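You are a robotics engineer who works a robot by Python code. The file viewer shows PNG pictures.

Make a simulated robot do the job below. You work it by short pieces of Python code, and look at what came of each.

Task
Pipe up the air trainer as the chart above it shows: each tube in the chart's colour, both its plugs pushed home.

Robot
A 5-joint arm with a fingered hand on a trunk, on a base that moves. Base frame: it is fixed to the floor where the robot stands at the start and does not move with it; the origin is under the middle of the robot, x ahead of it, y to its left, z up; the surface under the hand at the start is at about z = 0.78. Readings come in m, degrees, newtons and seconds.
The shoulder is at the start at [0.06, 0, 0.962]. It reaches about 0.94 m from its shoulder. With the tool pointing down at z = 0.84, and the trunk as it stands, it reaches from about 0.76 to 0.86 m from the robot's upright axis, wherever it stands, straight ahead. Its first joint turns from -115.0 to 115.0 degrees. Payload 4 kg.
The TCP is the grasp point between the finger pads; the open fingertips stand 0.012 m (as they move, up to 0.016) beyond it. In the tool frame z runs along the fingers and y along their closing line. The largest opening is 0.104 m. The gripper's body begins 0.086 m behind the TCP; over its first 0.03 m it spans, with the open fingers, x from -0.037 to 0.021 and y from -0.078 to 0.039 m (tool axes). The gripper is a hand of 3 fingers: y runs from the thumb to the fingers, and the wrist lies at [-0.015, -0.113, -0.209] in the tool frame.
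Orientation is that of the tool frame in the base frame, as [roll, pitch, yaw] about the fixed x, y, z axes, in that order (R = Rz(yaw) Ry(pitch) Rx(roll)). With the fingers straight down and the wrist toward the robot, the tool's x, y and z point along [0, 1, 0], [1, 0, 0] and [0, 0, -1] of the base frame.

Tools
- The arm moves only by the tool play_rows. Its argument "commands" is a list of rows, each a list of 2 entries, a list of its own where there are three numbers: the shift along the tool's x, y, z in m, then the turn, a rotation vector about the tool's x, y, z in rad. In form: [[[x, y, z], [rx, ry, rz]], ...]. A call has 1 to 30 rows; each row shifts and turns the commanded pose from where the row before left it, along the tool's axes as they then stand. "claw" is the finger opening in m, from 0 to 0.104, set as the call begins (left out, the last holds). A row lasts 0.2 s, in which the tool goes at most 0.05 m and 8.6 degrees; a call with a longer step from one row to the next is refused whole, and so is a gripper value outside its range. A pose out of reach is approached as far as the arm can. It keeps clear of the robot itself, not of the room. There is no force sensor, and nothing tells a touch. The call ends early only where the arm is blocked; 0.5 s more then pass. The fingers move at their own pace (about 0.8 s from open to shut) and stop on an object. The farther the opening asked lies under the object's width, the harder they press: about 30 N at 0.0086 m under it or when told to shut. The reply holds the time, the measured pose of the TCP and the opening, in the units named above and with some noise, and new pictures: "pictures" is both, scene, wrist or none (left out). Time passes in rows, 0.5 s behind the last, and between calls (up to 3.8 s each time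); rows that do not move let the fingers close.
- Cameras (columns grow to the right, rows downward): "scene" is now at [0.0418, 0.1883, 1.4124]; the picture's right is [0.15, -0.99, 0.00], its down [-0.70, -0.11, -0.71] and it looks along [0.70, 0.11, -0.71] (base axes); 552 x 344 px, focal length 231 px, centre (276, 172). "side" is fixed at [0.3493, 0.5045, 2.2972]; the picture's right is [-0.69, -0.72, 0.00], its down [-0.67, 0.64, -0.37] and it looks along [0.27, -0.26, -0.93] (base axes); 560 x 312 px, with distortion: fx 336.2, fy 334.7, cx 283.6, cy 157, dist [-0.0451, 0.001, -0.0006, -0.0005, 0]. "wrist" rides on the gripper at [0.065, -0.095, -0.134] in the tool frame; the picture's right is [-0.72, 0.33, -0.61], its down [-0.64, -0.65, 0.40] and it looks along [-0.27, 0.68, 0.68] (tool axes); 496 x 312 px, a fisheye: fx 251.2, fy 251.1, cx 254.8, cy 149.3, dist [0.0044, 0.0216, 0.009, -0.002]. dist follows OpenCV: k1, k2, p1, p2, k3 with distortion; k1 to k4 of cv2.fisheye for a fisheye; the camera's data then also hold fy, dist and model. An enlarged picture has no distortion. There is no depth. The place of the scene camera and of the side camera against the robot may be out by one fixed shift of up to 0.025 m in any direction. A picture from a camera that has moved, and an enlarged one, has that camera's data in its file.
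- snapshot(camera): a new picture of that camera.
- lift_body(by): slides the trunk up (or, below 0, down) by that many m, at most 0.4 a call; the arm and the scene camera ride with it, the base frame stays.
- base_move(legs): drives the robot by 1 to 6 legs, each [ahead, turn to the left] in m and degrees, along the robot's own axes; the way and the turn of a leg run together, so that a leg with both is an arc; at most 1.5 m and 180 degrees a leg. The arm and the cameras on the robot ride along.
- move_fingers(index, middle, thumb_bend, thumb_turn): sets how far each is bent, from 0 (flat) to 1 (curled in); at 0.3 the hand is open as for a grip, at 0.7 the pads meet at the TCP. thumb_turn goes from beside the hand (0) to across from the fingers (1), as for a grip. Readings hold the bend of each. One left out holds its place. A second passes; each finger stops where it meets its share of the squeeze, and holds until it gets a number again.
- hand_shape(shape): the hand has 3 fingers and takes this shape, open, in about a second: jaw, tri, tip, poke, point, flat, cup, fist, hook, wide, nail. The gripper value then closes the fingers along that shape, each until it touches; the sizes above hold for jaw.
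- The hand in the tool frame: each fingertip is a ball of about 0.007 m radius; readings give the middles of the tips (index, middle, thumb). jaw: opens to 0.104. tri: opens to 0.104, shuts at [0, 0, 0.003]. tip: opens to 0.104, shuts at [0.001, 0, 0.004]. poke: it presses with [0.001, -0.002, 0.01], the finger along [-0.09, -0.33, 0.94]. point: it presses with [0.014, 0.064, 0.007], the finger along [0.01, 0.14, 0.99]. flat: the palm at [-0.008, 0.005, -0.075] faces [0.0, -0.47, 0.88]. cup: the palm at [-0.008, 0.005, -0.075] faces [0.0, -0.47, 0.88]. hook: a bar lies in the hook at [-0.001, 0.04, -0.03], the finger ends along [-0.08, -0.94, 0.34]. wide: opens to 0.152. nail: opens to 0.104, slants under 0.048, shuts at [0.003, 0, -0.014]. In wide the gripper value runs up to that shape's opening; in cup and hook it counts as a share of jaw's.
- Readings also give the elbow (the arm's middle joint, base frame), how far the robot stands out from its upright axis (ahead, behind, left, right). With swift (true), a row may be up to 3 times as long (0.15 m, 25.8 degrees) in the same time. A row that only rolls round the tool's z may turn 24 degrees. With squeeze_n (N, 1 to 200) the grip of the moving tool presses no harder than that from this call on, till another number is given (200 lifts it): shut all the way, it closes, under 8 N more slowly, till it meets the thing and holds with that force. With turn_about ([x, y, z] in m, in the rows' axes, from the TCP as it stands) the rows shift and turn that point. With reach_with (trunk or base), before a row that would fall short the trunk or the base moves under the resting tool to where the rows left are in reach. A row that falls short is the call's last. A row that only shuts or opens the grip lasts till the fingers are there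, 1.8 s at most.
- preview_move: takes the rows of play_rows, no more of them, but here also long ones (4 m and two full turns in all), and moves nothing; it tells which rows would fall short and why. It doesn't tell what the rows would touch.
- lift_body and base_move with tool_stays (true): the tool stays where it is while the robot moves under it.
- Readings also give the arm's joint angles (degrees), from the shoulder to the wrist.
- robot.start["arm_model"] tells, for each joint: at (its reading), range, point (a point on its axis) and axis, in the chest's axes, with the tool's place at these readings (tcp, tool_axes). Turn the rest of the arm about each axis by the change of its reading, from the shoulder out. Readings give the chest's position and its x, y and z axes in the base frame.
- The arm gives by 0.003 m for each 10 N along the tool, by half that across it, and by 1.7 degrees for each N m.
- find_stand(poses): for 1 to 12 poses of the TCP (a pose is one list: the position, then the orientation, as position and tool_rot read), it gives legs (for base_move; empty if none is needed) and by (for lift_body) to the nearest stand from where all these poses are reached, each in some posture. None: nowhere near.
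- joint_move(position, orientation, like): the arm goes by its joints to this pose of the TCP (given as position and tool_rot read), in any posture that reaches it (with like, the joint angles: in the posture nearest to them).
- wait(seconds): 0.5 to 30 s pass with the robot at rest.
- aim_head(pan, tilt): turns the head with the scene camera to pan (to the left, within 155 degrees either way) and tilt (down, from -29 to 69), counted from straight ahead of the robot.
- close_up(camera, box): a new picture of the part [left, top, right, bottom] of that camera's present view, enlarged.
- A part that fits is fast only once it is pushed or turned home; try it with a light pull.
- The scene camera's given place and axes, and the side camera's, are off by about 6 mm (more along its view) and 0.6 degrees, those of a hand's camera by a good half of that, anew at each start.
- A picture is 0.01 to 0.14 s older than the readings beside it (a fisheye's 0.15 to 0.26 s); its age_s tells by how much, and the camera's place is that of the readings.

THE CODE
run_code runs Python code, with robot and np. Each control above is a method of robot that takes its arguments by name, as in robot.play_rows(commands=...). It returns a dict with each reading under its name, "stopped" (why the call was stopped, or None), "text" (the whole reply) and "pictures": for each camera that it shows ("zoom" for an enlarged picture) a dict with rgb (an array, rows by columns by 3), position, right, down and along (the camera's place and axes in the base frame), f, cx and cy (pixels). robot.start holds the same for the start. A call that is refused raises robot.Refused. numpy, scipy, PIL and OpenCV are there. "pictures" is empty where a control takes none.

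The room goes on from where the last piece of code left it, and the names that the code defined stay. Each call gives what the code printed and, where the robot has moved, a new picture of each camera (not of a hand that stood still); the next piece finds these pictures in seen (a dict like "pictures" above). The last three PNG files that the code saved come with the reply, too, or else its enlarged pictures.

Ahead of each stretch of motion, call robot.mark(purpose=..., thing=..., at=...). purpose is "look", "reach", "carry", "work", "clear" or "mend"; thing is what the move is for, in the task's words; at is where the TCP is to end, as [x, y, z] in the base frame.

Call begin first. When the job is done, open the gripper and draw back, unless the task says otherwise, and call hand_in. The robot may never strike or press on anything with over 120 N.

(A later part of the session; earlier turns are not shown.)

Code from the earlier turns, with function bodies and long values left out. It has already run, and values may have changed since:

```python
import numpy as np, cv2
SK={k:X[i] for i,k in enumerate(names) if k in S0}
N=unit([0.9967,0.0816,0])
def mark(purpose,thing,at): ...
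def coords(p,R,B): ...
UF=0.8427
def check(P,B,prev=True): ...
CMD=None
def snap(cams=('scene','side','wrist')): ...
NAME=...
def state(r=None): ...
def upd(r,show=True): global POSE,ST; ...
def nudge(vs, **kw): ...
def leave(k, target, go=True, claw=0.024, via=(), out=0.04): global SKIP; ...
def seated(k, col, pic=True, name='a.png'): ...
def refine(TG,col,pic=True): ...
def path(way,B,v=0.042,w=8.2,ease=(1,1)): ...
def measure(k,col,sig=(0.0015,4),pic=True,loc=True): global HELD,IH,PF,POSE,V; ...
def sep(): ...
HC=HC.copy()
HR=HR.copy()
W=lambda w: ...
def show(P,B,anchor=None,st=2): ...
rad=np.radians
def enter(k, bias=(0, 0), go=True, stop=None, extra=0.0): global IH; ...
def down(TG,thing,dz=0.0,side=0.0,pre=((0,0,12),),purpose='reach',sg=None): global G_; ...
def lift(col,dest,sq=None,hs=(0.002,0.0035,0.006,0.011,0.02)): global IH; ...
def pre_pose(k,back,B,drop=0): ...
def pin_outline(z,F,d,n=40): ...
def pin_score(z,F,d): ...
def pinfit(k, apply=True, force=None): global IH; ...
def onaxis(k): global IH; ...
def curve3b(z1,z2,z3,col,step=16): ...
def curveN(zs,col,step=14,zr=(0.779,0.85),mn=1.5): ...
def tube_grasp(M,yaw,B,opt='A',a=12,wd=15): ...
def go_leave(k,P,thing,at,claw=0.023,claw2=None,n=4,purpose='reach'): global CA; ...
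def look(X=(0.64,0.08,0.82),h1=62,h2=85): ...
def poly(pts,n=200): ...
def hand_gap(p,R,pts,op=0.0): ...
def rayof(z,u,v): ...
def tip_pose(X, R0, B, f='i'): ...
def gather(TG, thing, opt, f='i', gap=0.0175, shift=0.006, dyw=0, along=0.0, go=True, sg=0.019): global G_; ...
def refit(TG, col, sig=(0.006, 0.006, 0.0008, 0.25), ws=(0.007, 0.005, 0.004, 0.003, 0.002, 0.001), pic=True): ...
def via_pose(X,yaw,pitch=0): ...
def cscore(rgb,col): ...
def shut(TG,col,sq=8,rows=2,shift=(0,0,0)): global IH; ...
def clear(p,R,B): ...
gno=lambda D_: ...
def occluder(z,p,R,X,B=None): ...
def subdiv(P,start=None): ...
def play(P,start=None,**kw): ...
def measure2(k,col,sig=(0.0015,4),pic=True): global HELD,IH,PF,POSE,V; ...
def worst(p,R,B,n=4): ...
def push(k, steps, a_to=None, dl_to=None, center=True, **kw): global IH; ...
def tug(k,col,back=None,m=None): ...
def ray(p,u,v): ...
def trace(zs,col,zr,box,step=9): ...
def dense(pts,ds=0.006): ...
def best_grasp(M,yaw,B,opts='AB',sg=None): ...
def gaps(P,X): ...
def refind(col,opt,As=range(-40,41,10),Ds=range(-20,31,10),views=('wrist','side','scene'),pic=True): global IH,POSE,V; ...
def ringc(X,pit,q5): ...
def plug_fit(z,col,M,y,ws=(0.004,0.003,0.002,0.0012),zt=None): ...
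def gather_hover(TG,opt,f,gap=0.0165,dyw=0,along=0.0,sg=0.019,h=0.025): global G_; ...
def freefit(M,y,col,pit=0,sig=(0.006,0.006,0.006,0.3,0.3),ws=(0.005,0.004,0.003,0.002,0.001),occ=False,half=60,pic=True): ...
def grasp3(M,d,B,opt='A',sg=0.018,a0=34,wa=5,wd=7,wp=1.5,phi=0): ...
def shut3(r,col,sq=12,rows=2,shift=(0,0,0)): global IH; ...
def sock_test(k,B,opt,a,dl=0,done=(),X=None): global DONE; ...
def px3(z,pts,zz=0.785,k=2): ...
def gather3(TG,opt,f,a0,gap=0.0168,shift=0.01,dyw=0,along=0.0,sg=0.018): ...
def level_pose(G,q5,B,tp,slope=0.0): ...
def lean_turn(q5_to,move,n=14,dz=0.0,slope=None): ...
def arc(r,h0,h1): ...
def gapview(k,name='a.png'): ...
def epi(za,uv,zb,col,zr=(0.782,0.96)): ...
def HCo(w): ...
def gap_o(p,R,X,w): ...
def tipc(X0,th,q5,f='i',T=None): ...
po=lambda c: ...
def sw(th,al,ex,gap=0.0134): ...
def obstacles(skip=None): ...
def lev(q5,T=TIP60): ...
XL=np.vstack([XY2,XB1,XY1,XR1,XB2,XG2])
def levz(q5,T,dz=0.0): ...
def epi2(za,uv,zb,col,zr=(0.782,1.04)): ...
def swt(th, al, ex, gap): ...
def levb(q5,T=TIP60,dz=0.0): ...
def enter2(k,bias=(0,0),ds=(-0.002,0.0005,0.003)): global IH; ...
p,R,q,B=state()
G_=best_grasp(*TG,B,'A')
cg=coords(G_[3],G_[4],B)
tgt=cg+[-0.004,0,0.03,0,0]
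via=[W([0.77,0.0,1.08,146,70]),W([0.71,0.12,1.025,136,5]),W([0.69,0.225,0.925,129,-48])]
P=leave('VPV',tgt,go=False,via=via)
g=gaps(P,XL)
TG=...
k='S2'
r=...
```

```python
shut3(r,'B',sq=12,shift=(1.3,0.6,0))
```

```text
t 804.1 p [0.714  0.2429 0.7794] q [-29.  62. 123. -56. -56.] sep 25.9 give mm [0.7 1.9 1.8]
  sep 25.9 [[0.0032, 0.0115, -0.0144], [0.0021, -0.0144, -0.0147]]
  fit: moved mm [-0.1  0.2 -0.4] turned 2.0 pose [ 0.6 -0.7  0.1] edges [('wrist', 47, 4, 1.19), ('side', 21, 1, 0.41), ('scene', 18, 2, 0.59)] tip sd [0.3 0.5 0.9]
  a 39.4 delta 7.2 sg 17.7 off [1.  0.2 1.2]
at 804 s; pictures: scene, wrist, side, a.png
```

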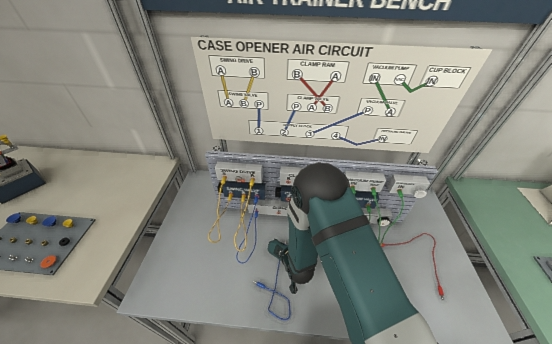

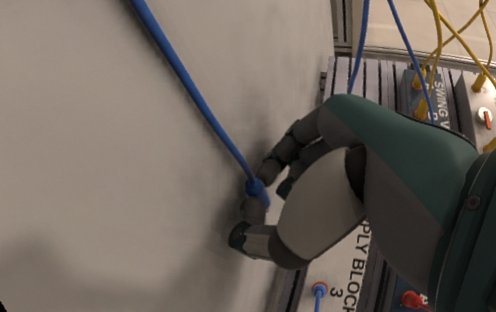

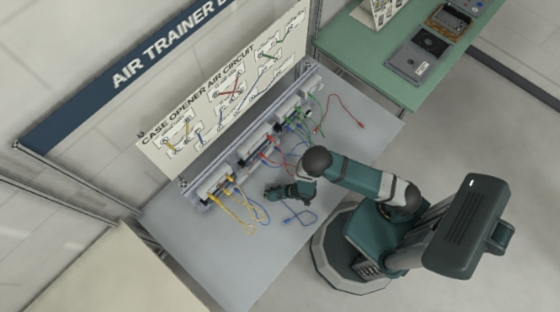

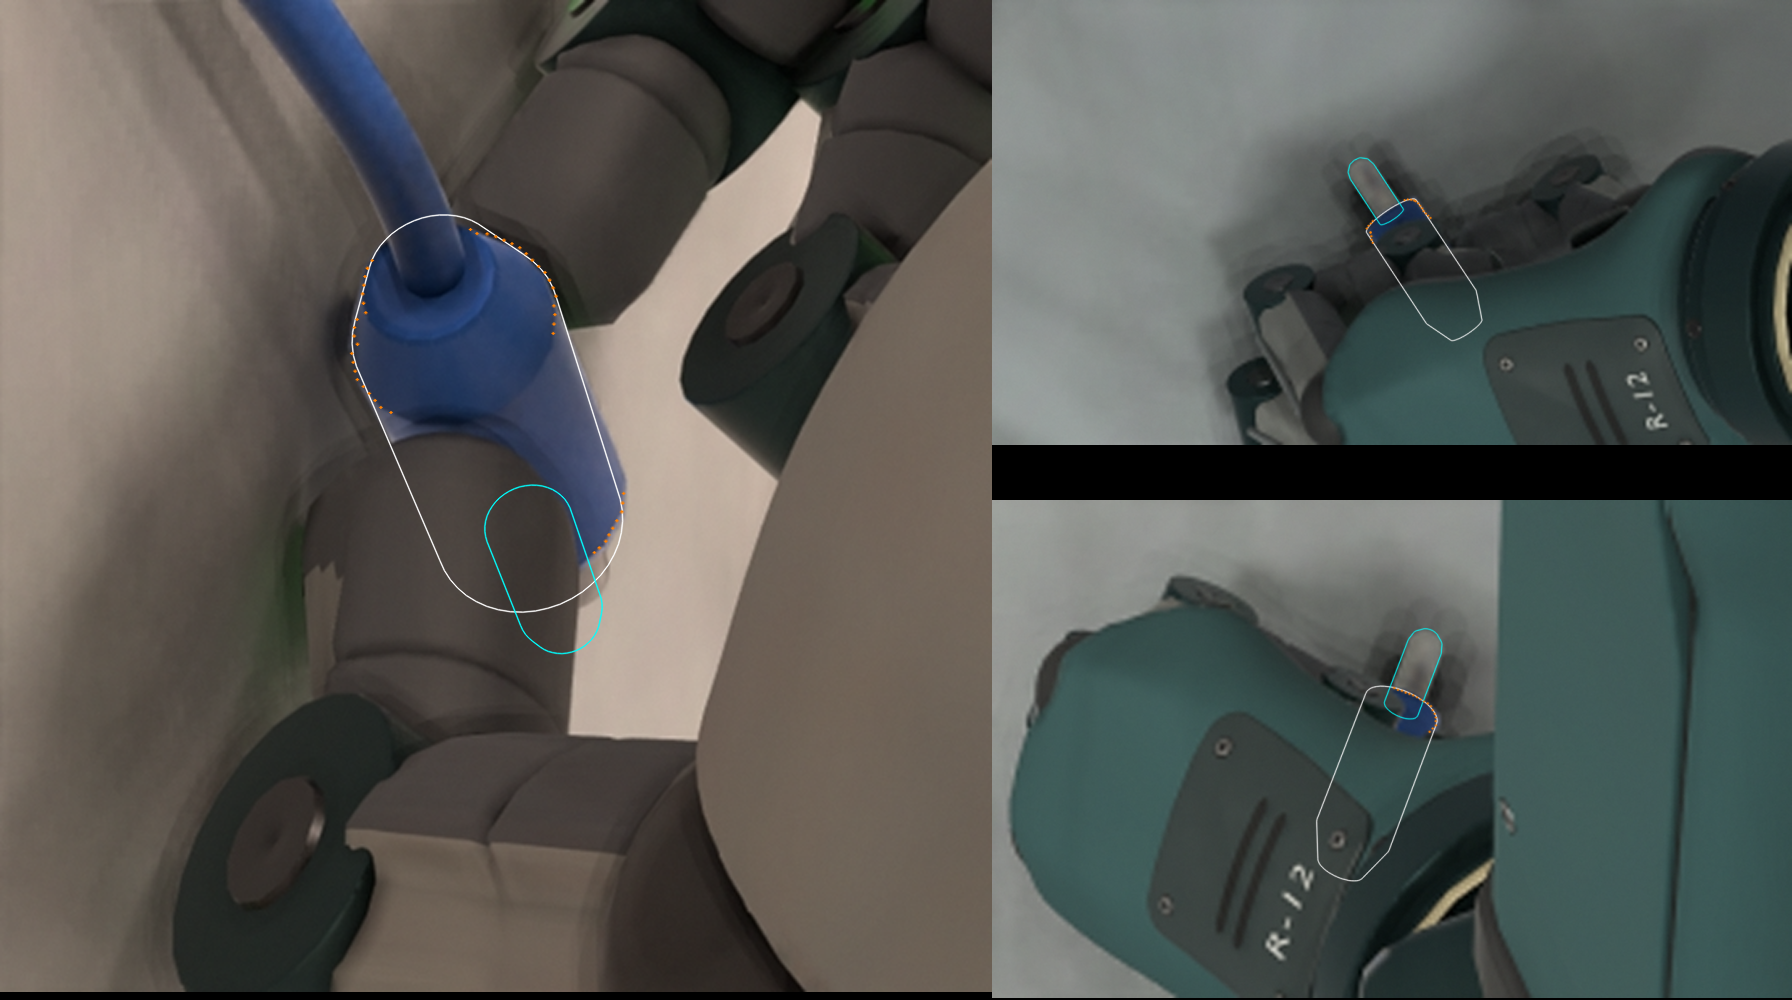

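```python
ok=lift('B',k,sq=16); print(ok,sep())
```

```text
t 805.6 p [0.7136 0.2409 0.7961] q [-29.  59. 125. -55. -56.] sep 22.9 give mm [ 0.1  0.  -1.4]
  fit: moved mm [ 0.8 -0.1  0.5] turned 4.4 pose [ 0.8 -1.2  0.7] edges [('wrist', 41, 4, 0.22), ('side', 26, 4, 0.58), ('scene', 19, 0, 0.22)] tip sd [0.3 0.4 0.7]
  a 39.7 delta 2.8 sg 18.0 off [ 1.2 -0.1  1.4]
True 22.878811157925146
at 806 s; pictures: scene, wrist, side, a.png, b.png
```

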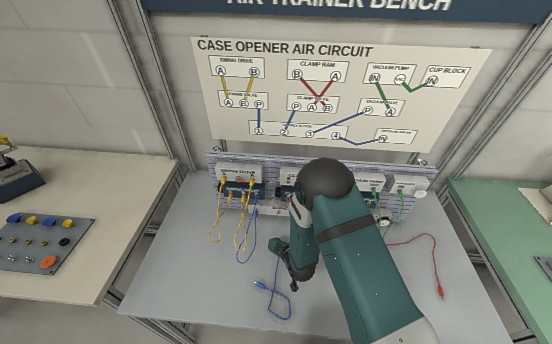

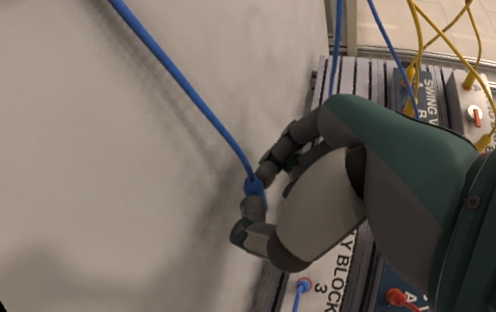

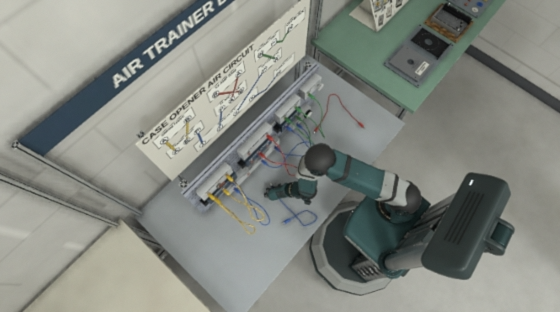

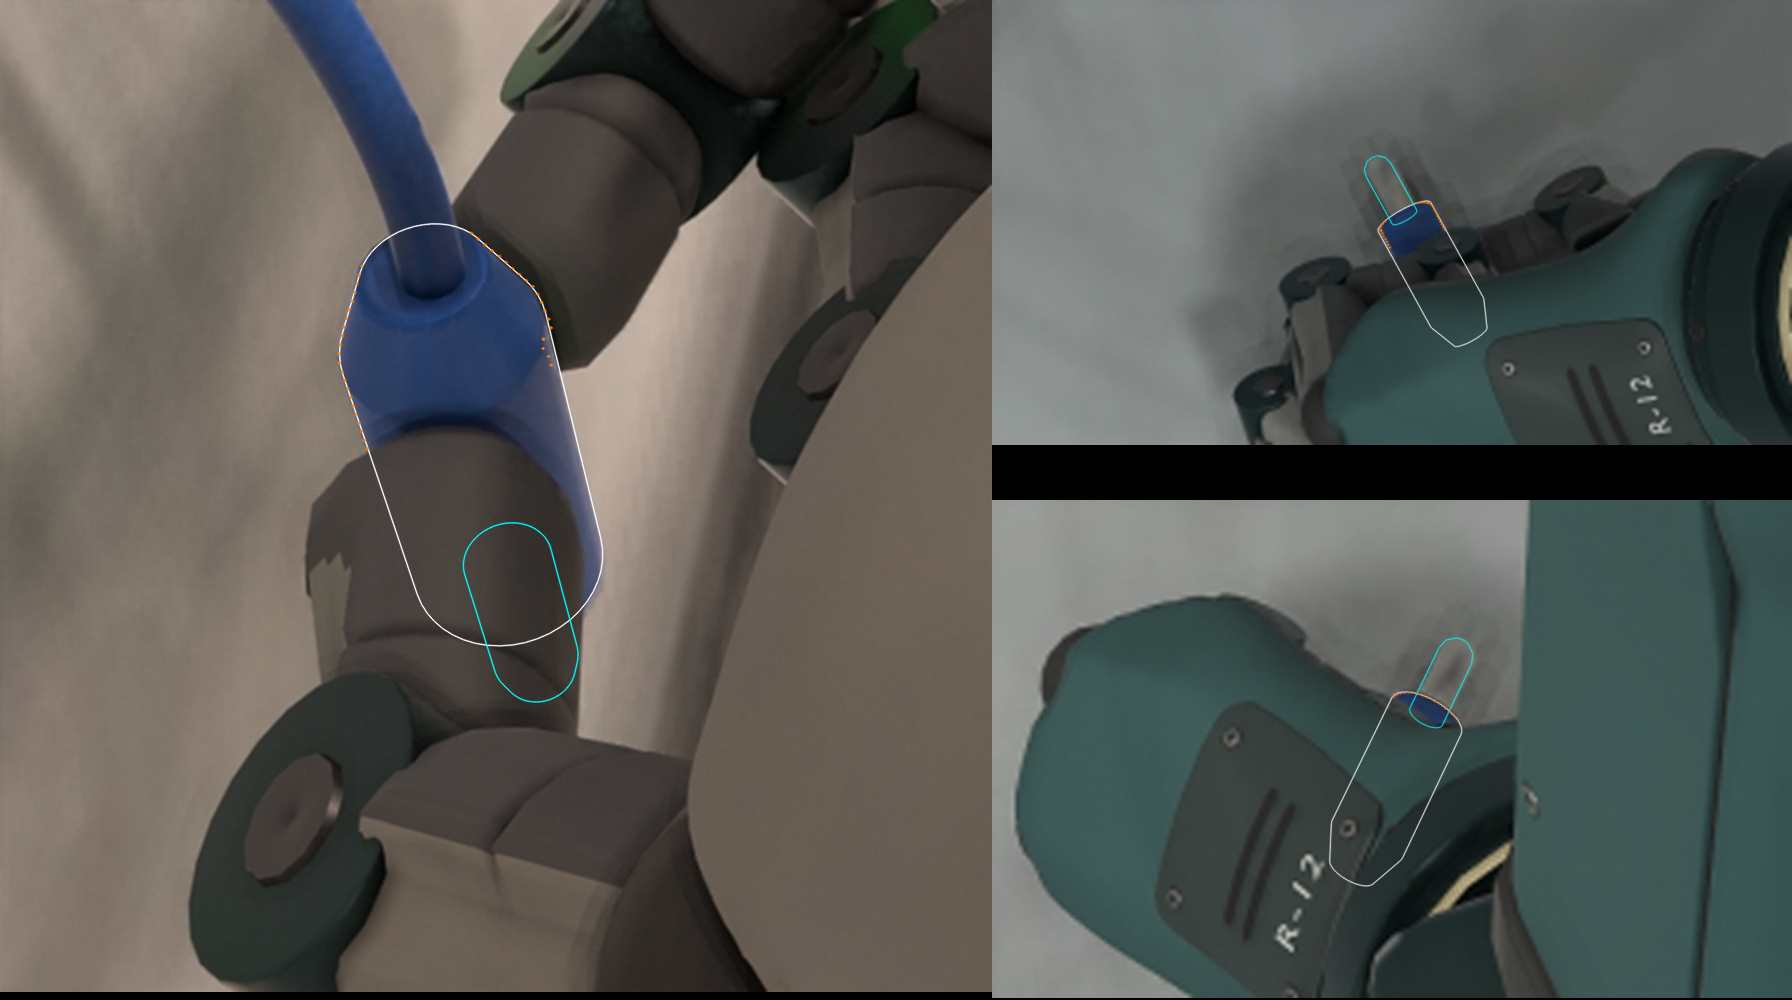

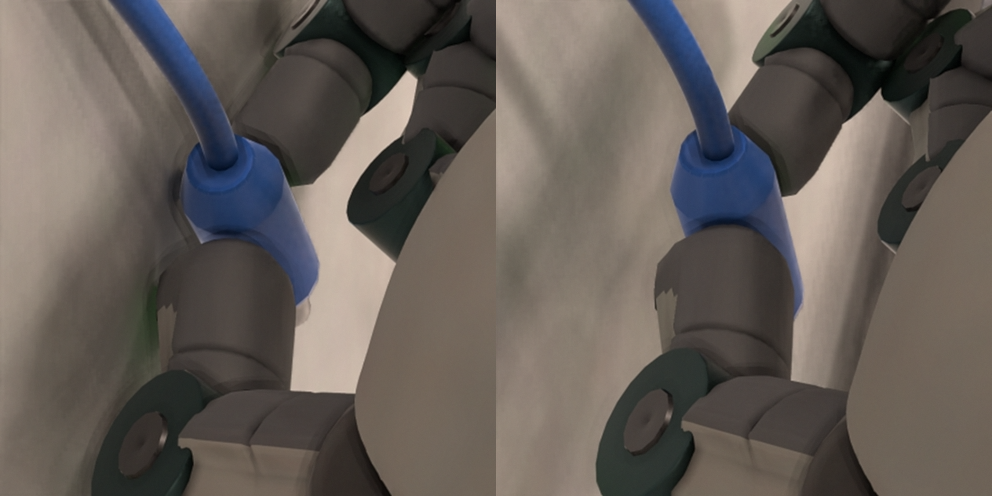

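```python
p,R,q,B=state(); c0=coords(*CMD,B)
P=path([c0,via_pose((0.745,0.268,0.831),2),pre_pose(k,0.028,B,drop=2)],B,v=0.03); print(gaps(P,XL)); show(P,B)
if check(P,B):
    mark('carry','plug to socket '+NAME[k],P[-1][0]); play(P,start=CMD); measure(k,'B')
```

```text
[34, 28, 22, 17, 14, 14, 15]
[0.715 0.243 0.8  ] [-29.  58. 125. -53. -58.] [0.021 0.081] head -13 pitch 1 
[0.729 0.253 0.811] [-30.  54. 122. -40. -69.] [0.026 0.068] head -5 pitch 2 
[0.766 0.27  0.827] [-30.  52. 113. -23. -79.] [0.036 0.036] head 3 pitch -1 
[0.791 0.277 0.832] [-30.  53. 107. -15. -81.] [0.041 0.019] head 4 pitch -2 
[0.791 0.277 0.832] [-30.  53. 107. -15. -81.] [0.041 0.019] head 4 pitch -2 
rows 7 min table 0.021 panel 0.019 far 0.000 qmin [-30.  52. 107. -53. -81.] qmax [-29.  58. 125. -15. -58.]
every row is in reach
  t 807.4 p [0.7917 0.2759 0.8322] q [-29.  53. 107. -15. -82.] sep 23.2 give mm [ 1.  -1.3  0. ]
  localize [] shift mm [0. 0. 0.] deg [0. 0. 0.] res []
  fit: moved mm [-0.1 -0.3 -0.2] turned 3.1 pose [-0.  -0.2  0. ] edges [('wrist', 45, 4, 0.58), ('side', 29, 5, 0.36), ('scene', 0, 0, 0)] tip sd [0.3 0.4 0.6]
  a 38.7 delta -0.2 sg 18.2 off [ 1.5 -0.4  1.9]
  tip off [-12.2  -3.4   0.6] face off [-27.1  -2.6   0.5] dir deg [-3.   0.6]
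at 807 s; pictures: scene, wrist, side, a.png
```

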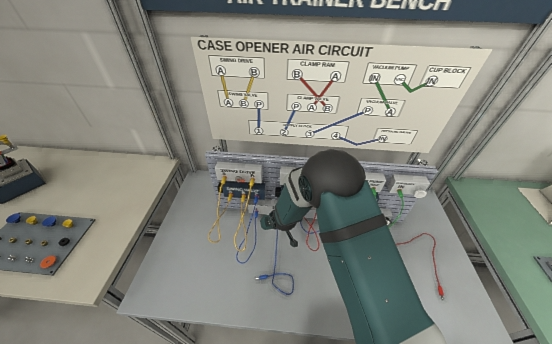

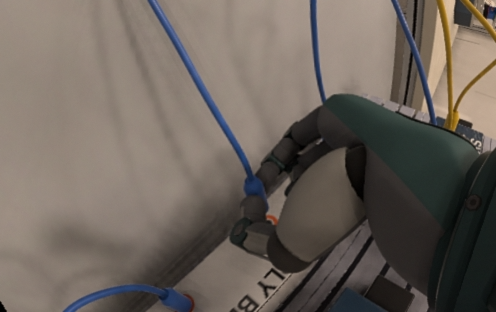

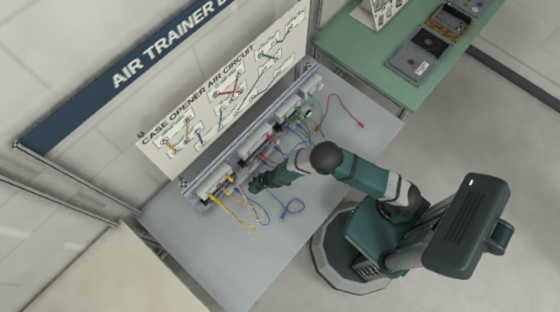

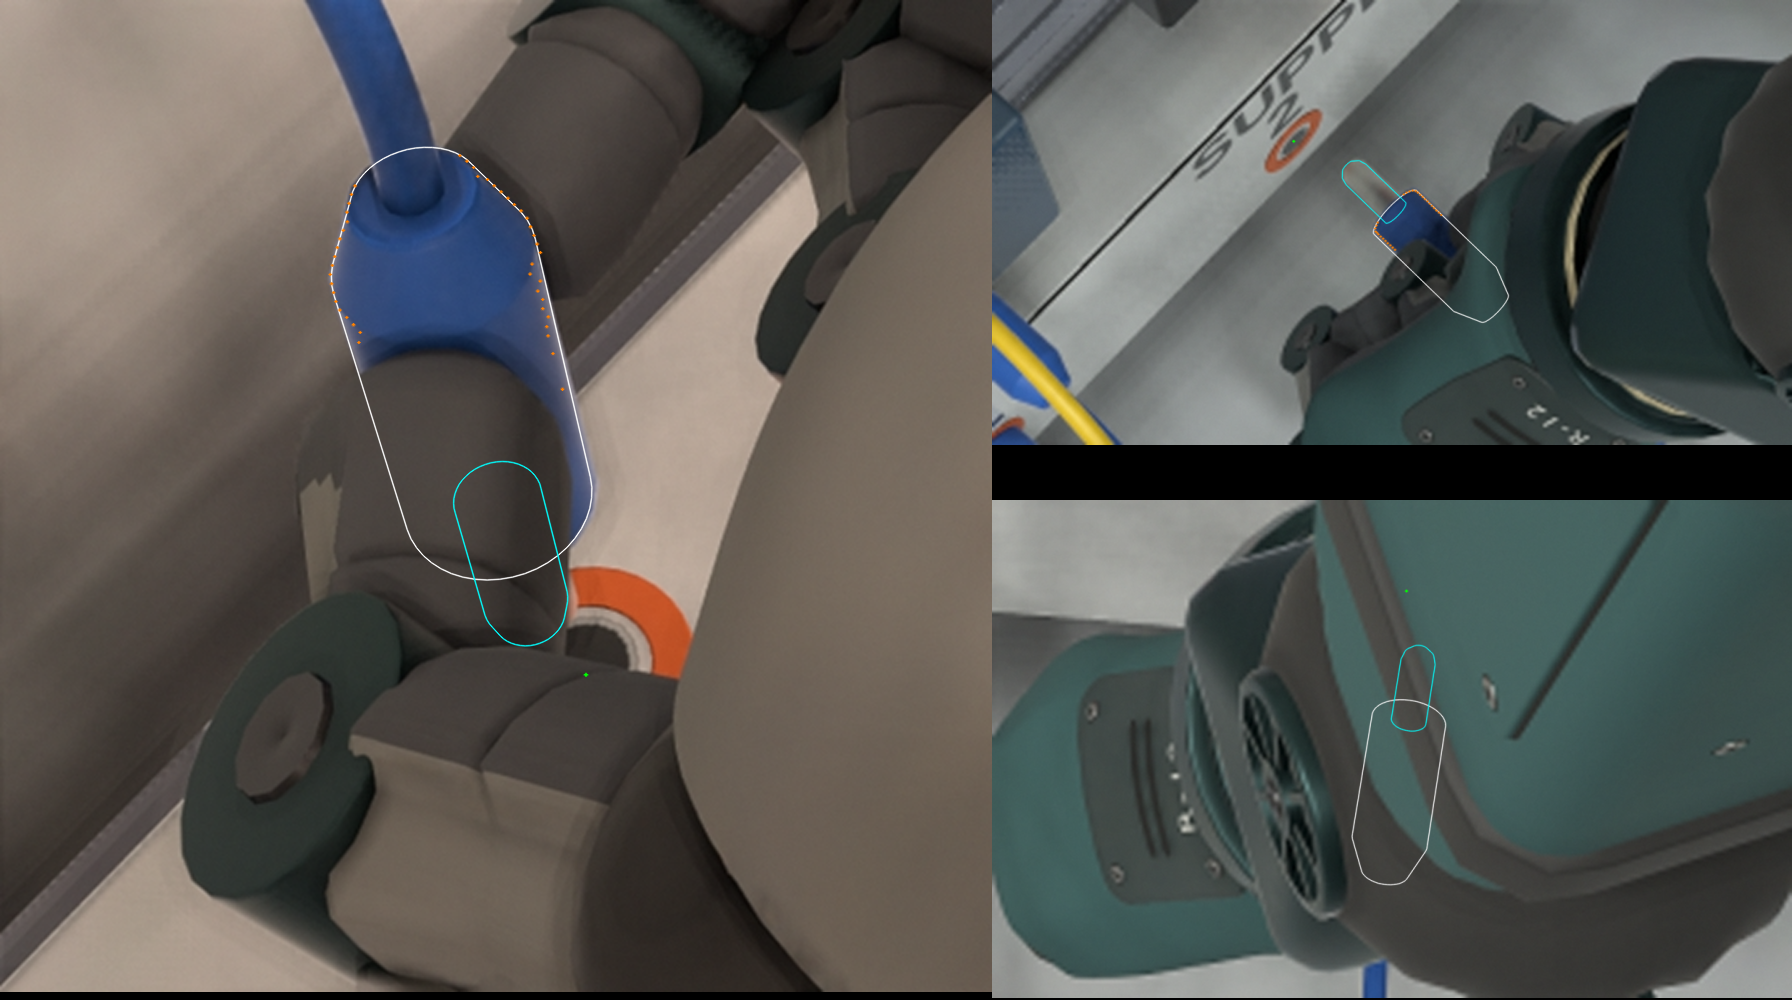

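```python
enter(k,stop=-0.002); measure(k,'B')
```

```text
rows 2 min table 0.039 panel 0.018 far 0.000 qmin [-29.  53. 105. -12. -86.] qmax [-29.  54. 105. -12. -85.]
every row is in reach
  t 808.4 p [0.8006 0.2799 0.8318] q [-29.  54. 104. -11. -85.] sep 22.7 give mm [-0.4  1.5 -0.1]
  localize [] shift mm [0. 0. 0.] deg [0. 0. 0.] res []
  fit: moved mm [-0.  -0.2  0.5] turned 1.3 pose [-0.1 -0.2 -0. ] edges [('wrist', 42, 5, 0.76), ('side', 28, 6, 0.98), ('scene', 0, 0, 0)] tip sd [0.3 0.4 0.7]
  a 37.5 delta -0.6 sg 18.0 off [ 1.4 -0.8  1.8]
  tip off [-2.6  0.8  0.2] face off [-17.6   0.9  -0. ] dir deg [-0.1  0.9]
at 808 s; pictures: scene, wrist, side, a.png
```

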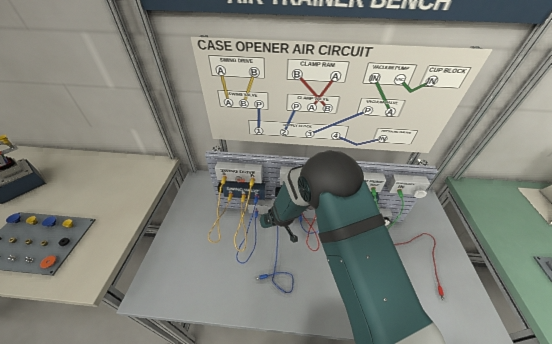

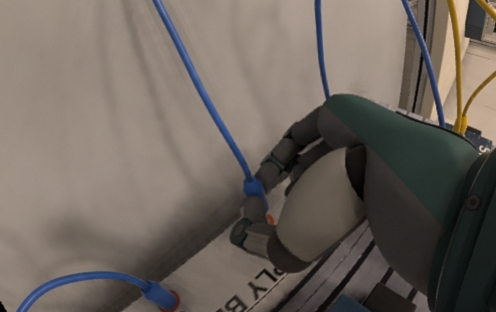

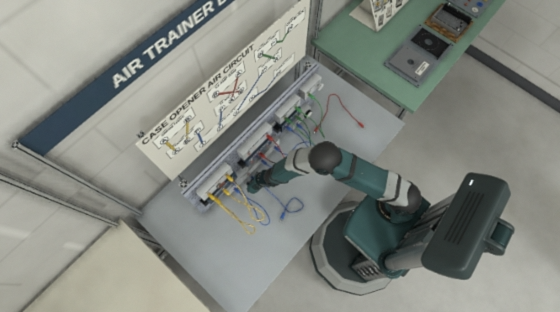

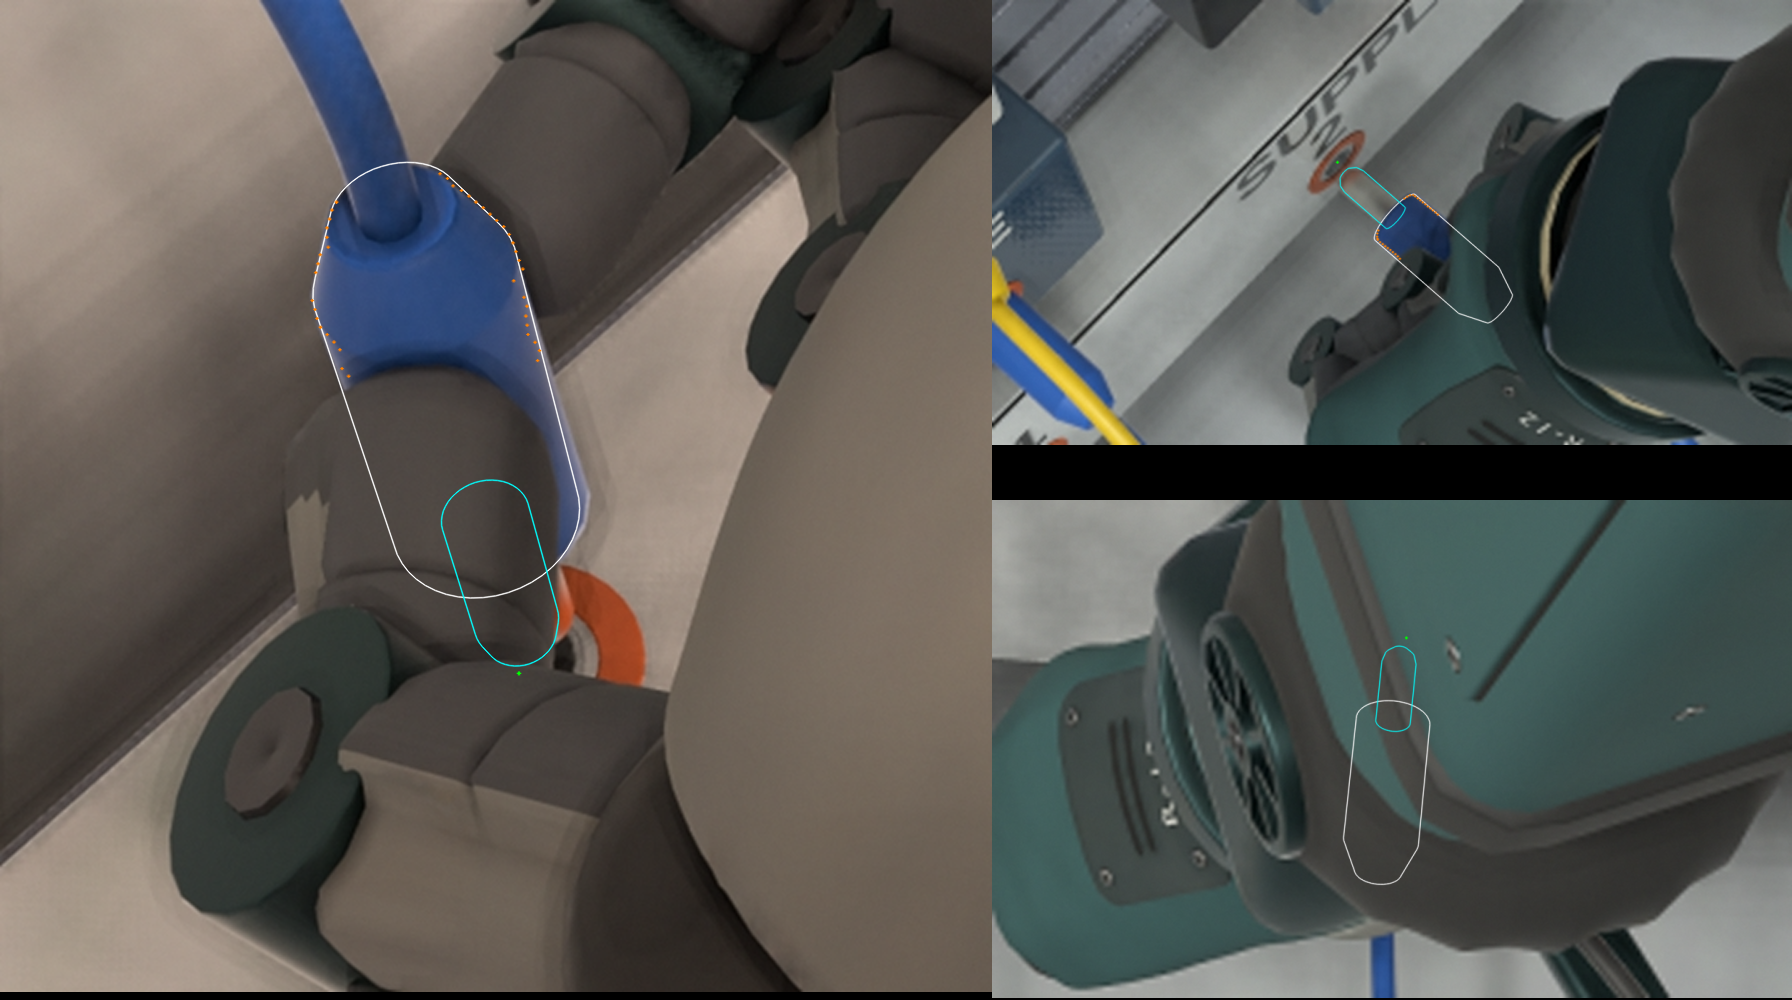

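```python
enter(k); measure(k,'B')
```

```text
rows 3 min table 0.039 panel 0.016 far 0.000 qmin [-29.  54. 102.  -9. -86.] qmax [-29.  54. 103.  -8. -86.]
every row is in reach
  t 809.5 p [0.8081 0.2801 0.8318] q [-29.  54. 102.  -8. -86.] sep 22.7 give mm [-0.1  0.8 -0.2]
  localize [('S2', 2.0)] shift mm [ 0.5 -1.   0.2] deg [ 0. -0. -0.] res [-0.1  0.3]
  fit: moved mm [ 0.5 -0.  -0.3] turned 4.1 pose [-0.3 -0.2 -0.1] edges [('wrist', 38, 2, 0.42), ('side', 37, 2, 0.43), ('scene', 0, 0, 0)] tip sd [0.2 0.4 1.3]
  a 40.6 delta 2.1 sg 17.5 off [ 1.5 -0.8  1.8]
  tip off [ 4.6  0.  -2.4] face off [-10.4  -0.2  -1.4] dir deg [ 1.  -3.9]
at 809 s; pictures: scene, wrist, side, a.png
```

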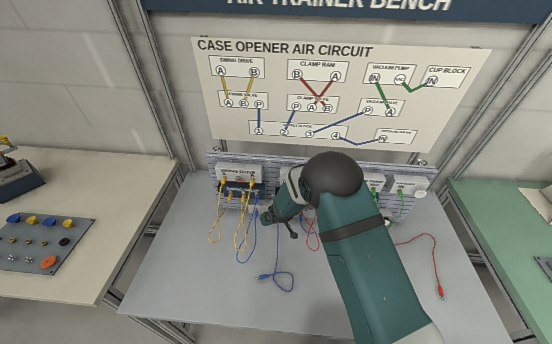

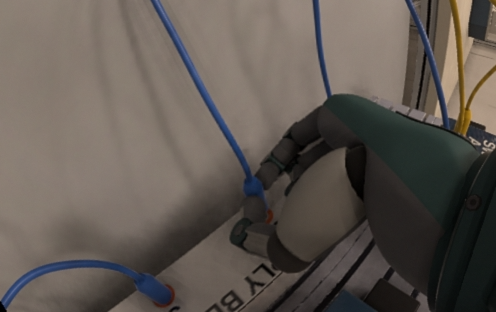

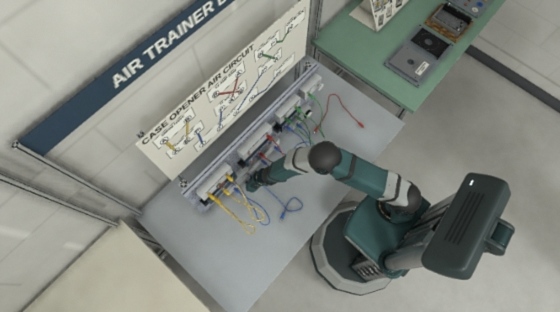

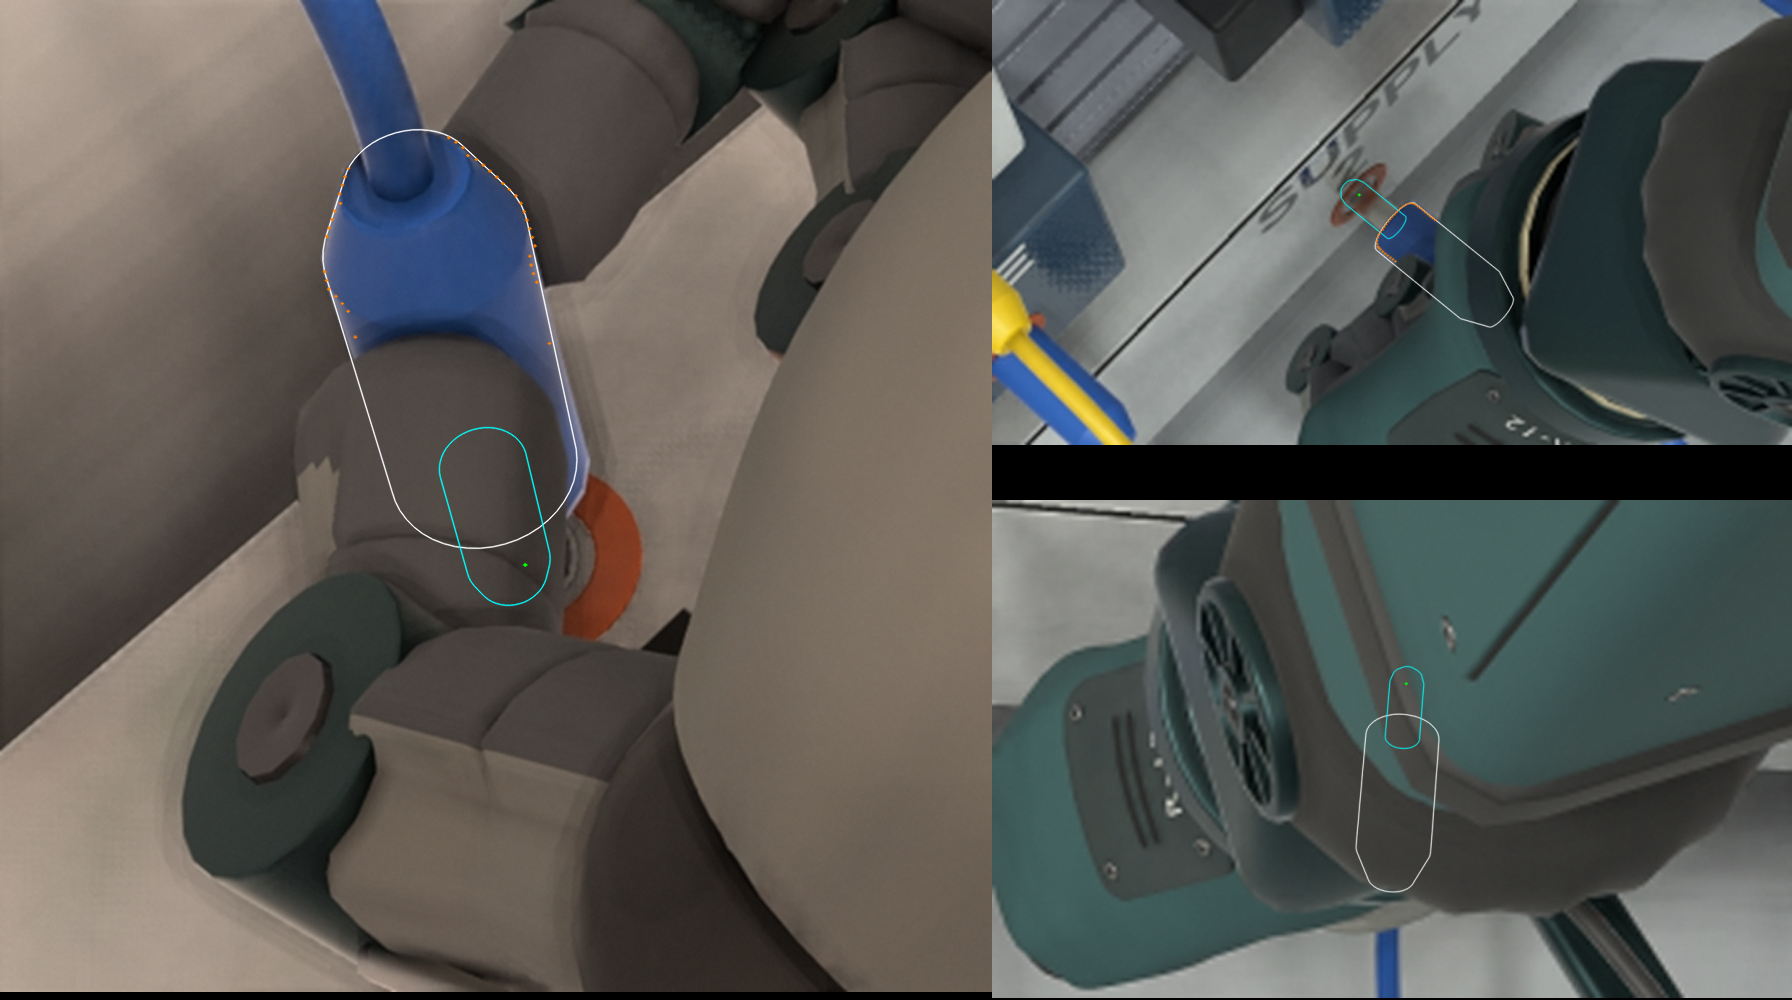

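```python
onaxis(k); mark('work','plug into socket '+NAME[k],state()[0]+N*0.0105); nudge([[2.5,0,0]]*3); measure(k,'B',sig=(0.0015,2))
```

```text
t 810.4 p [0.8141 0.28   0.8321] q [-29.  55. 101.  -7. -86.] sep 21.8 give mm [-1.5  0.2  0.1]
  localize [('S2', 2.0)] shift mm [ 0.1 -0.2 -0.1] deg [ 0.  0. -0.] res [-0.1  0. ]
  fit: moved mm [ 0.5 -0.8 -1. ] turned 3.1 pose [-0.2 -0.4 -0. ] edges [('wrist', 41, 4, 0.73), ('side', 36, 8, 0.53), ('scene', 0, 0, 0)] tip sd [0.2 0.3 0.7]
  a 38.3 delta 2.7 sg 16.9 off [ 0.9 -0.6  1.2]
  tip off [ 9.3  0.6 -0.5] face off [-5.7 -0.1  0. ] dir deg [ 2.6 -2.1]
at 810 s; pictures: scene, wrist, side, a.png
```

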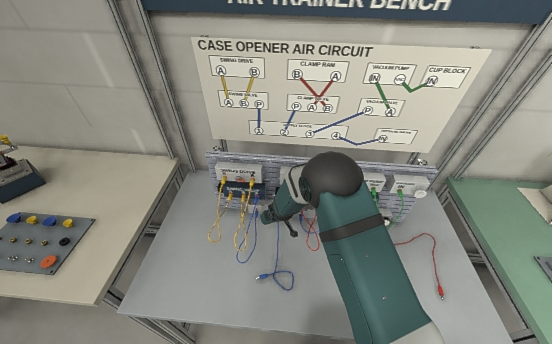

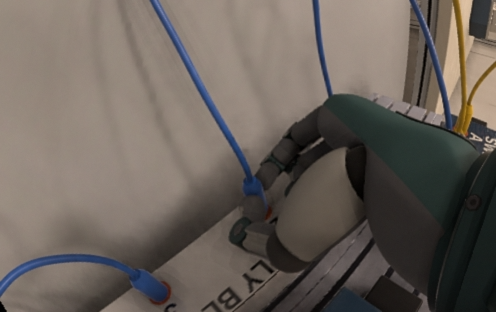

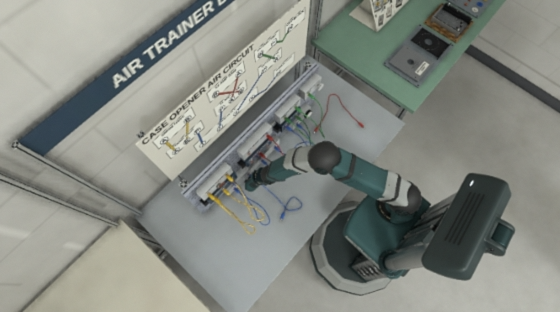

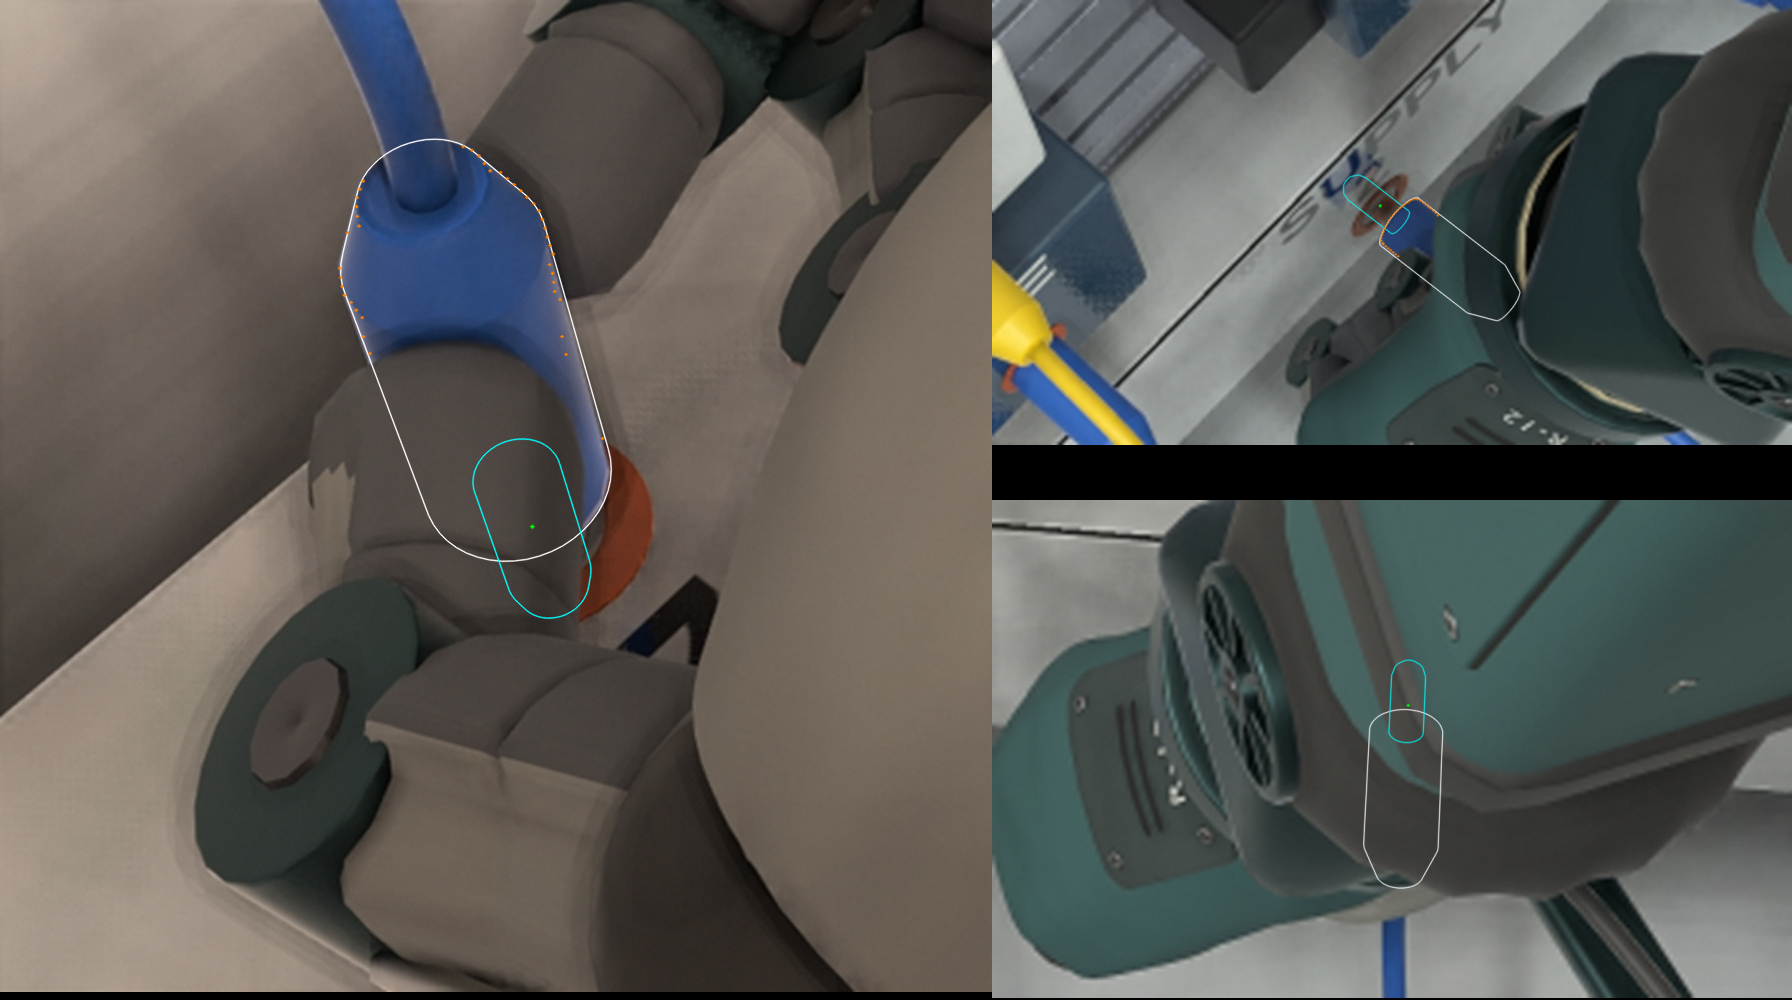

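```python
p,R,q,B=state(); SKIP=k; c=clear(p+N*0.0078,R,B); SKIP=None; print(np.round(c[:2],4))
C=p+N*0.0078+HC@R.T; print(((UF-C@N-HR)*1000).round(1))
if c[1]>0.0015:
    mark('work','plug into socket '+NAME[k],p+N*0.0113)
    nudge([[1.5,0,0],[3.2,0,0],[3.3,0,0],[3.3,0,0]],claw=0.0,squeeze_n=27)
else:
    push(k,[1.5,3.2,3.3,3.3],dl_to=-2,center=False,claw=0.0,squeeze_n=27)
upd(robot.wait(seconds=0.5),show=False); measure(k,'B',sig=(0.0015,2))
```

```text
[0.0386 0.0024]
[  6.7   4.8   8.5  20.1  50.    6.4  19.8  30.3   5.    2.4  26.2  31.9  34.6  41.6  57.3  74.7 127.3 111.4]
  t 811.5 p [0.8228 0.2815 0.8322] q [-28.  56.  98.  -6. -87.] sep 23.9 give mm [-4.1  1.   0.3]
  localize [] shift mm [0. 0. 0.] deg [0. 0. 0.] res []
  fit: moved mm [1.5 1.4 1.1] turned 0.4 pose [ 0.3 -0.2  0.1] edges [('wrist', 41, 3, 3.34), ('side', 10, 8, 0.33), ('scene', 0, 0, 0)] tip sd [0.3 0.6 1.1]
  a 37.9 delta 2.8 sg 15.9 off [ 2.3 -0.3  2.9]
  tip off [18.   2.4 -2.3] face off [ 3.   1.6 -1.8] dir deg [ 3.2 -2. ]
at 812 s; pictures: scene, wrist, side, a.png
```

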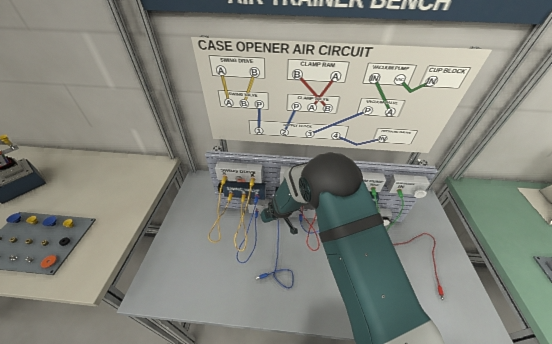

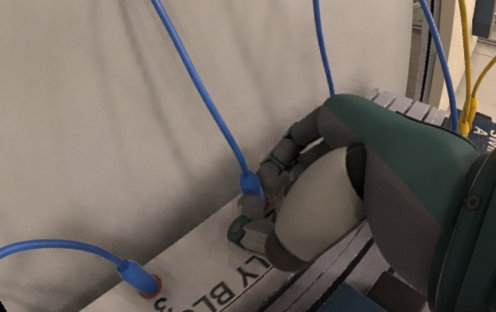

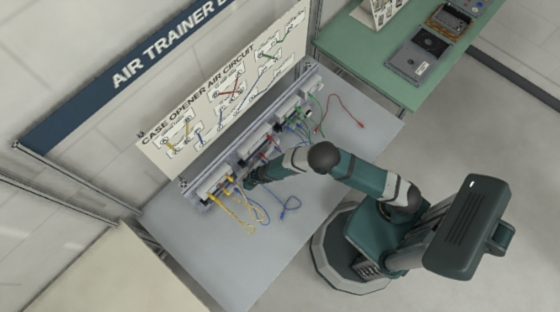

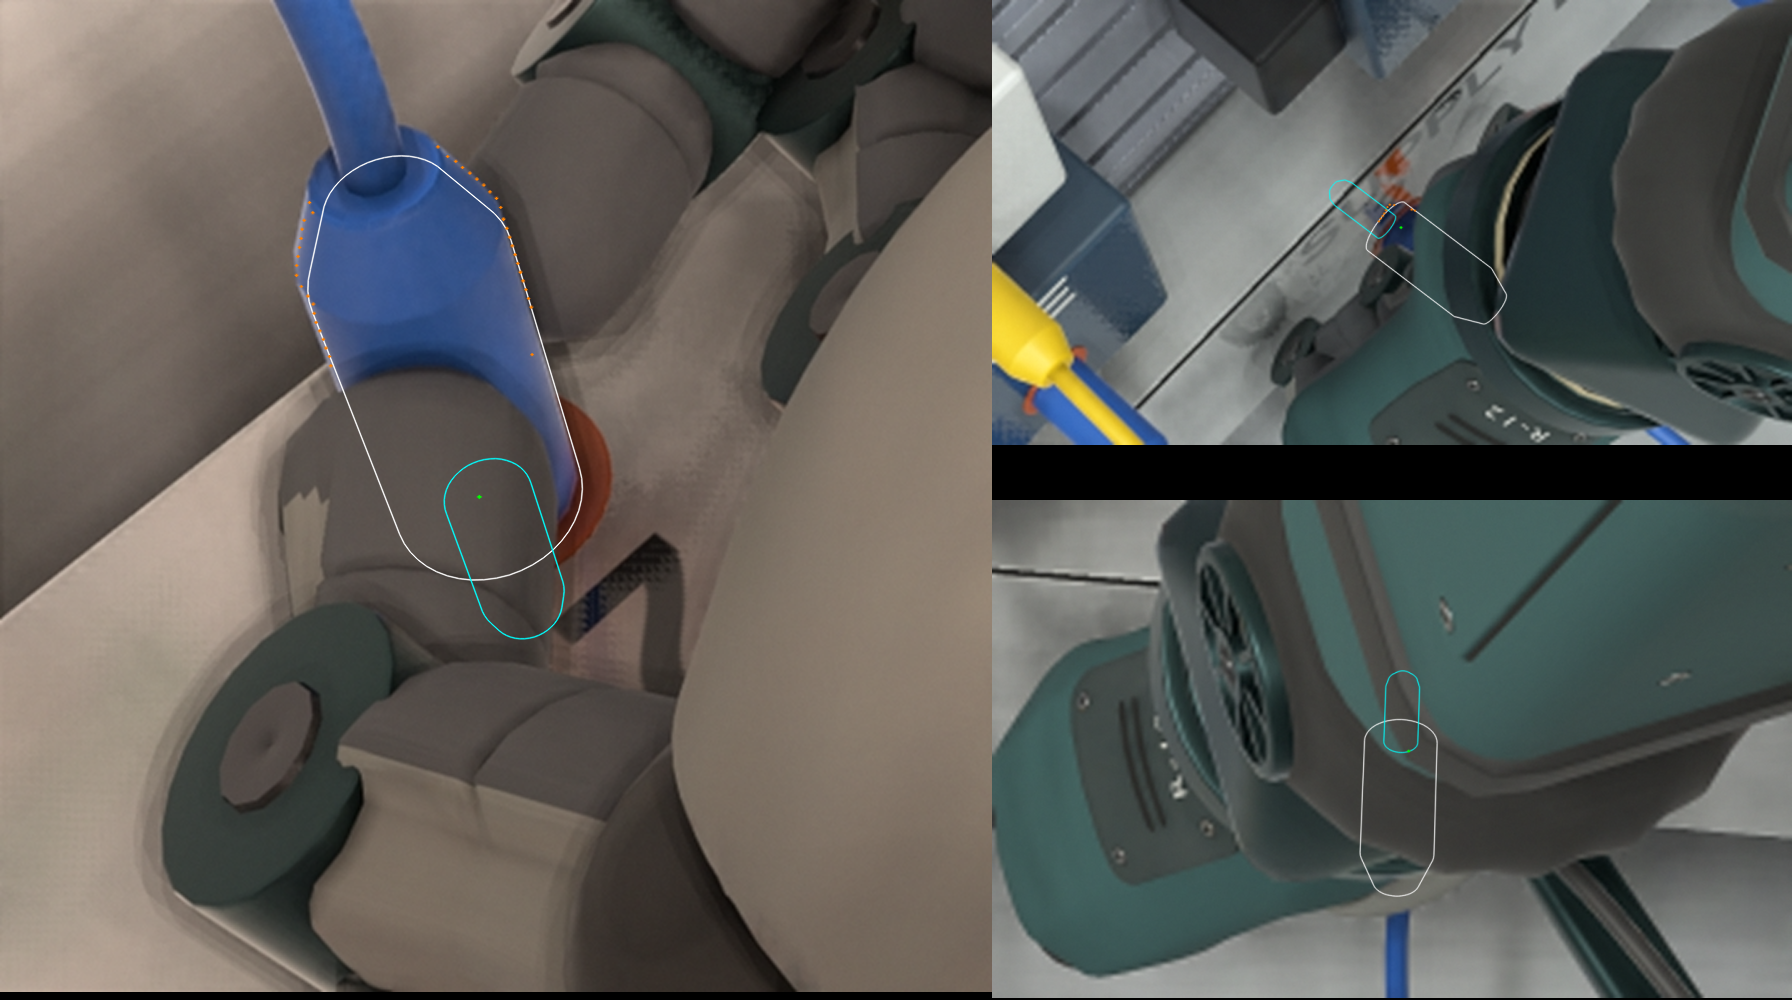

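```python
p,R,q,B=state(); IH=(R.T@(SK[k]-N*0.0005-p),R.T@N); measure(k,'B',sig=(0.002,1.5),loc=False); gapview(k,'b.png'); seated(k,'B',name='c.png')
```

```text
fit: moved mm [-0.5  0.8  1.2] turned 1.8 pose [ 0.  -0.2  0. ] edges [('wrist', 50, 2, 0.36), ('side', 5, 5, 1.03), ('scene', 0, 0, 0)] tip sd [0.7 0.7 0.9]
  a 36.6 delta 0.4 sg 13.4 off [ 2.1 -0.6  2.9]
  tip off [15.4  1.4 -0.8] face off [ 0.4  0.9 -0.9] dir deg [1.7 0.4]
  seated S2 [('side', [-0.4, -0.3], 0), ('scene', [0.0, 0.0], 0)]
at 812 s; pictures: a.png, b.png
```

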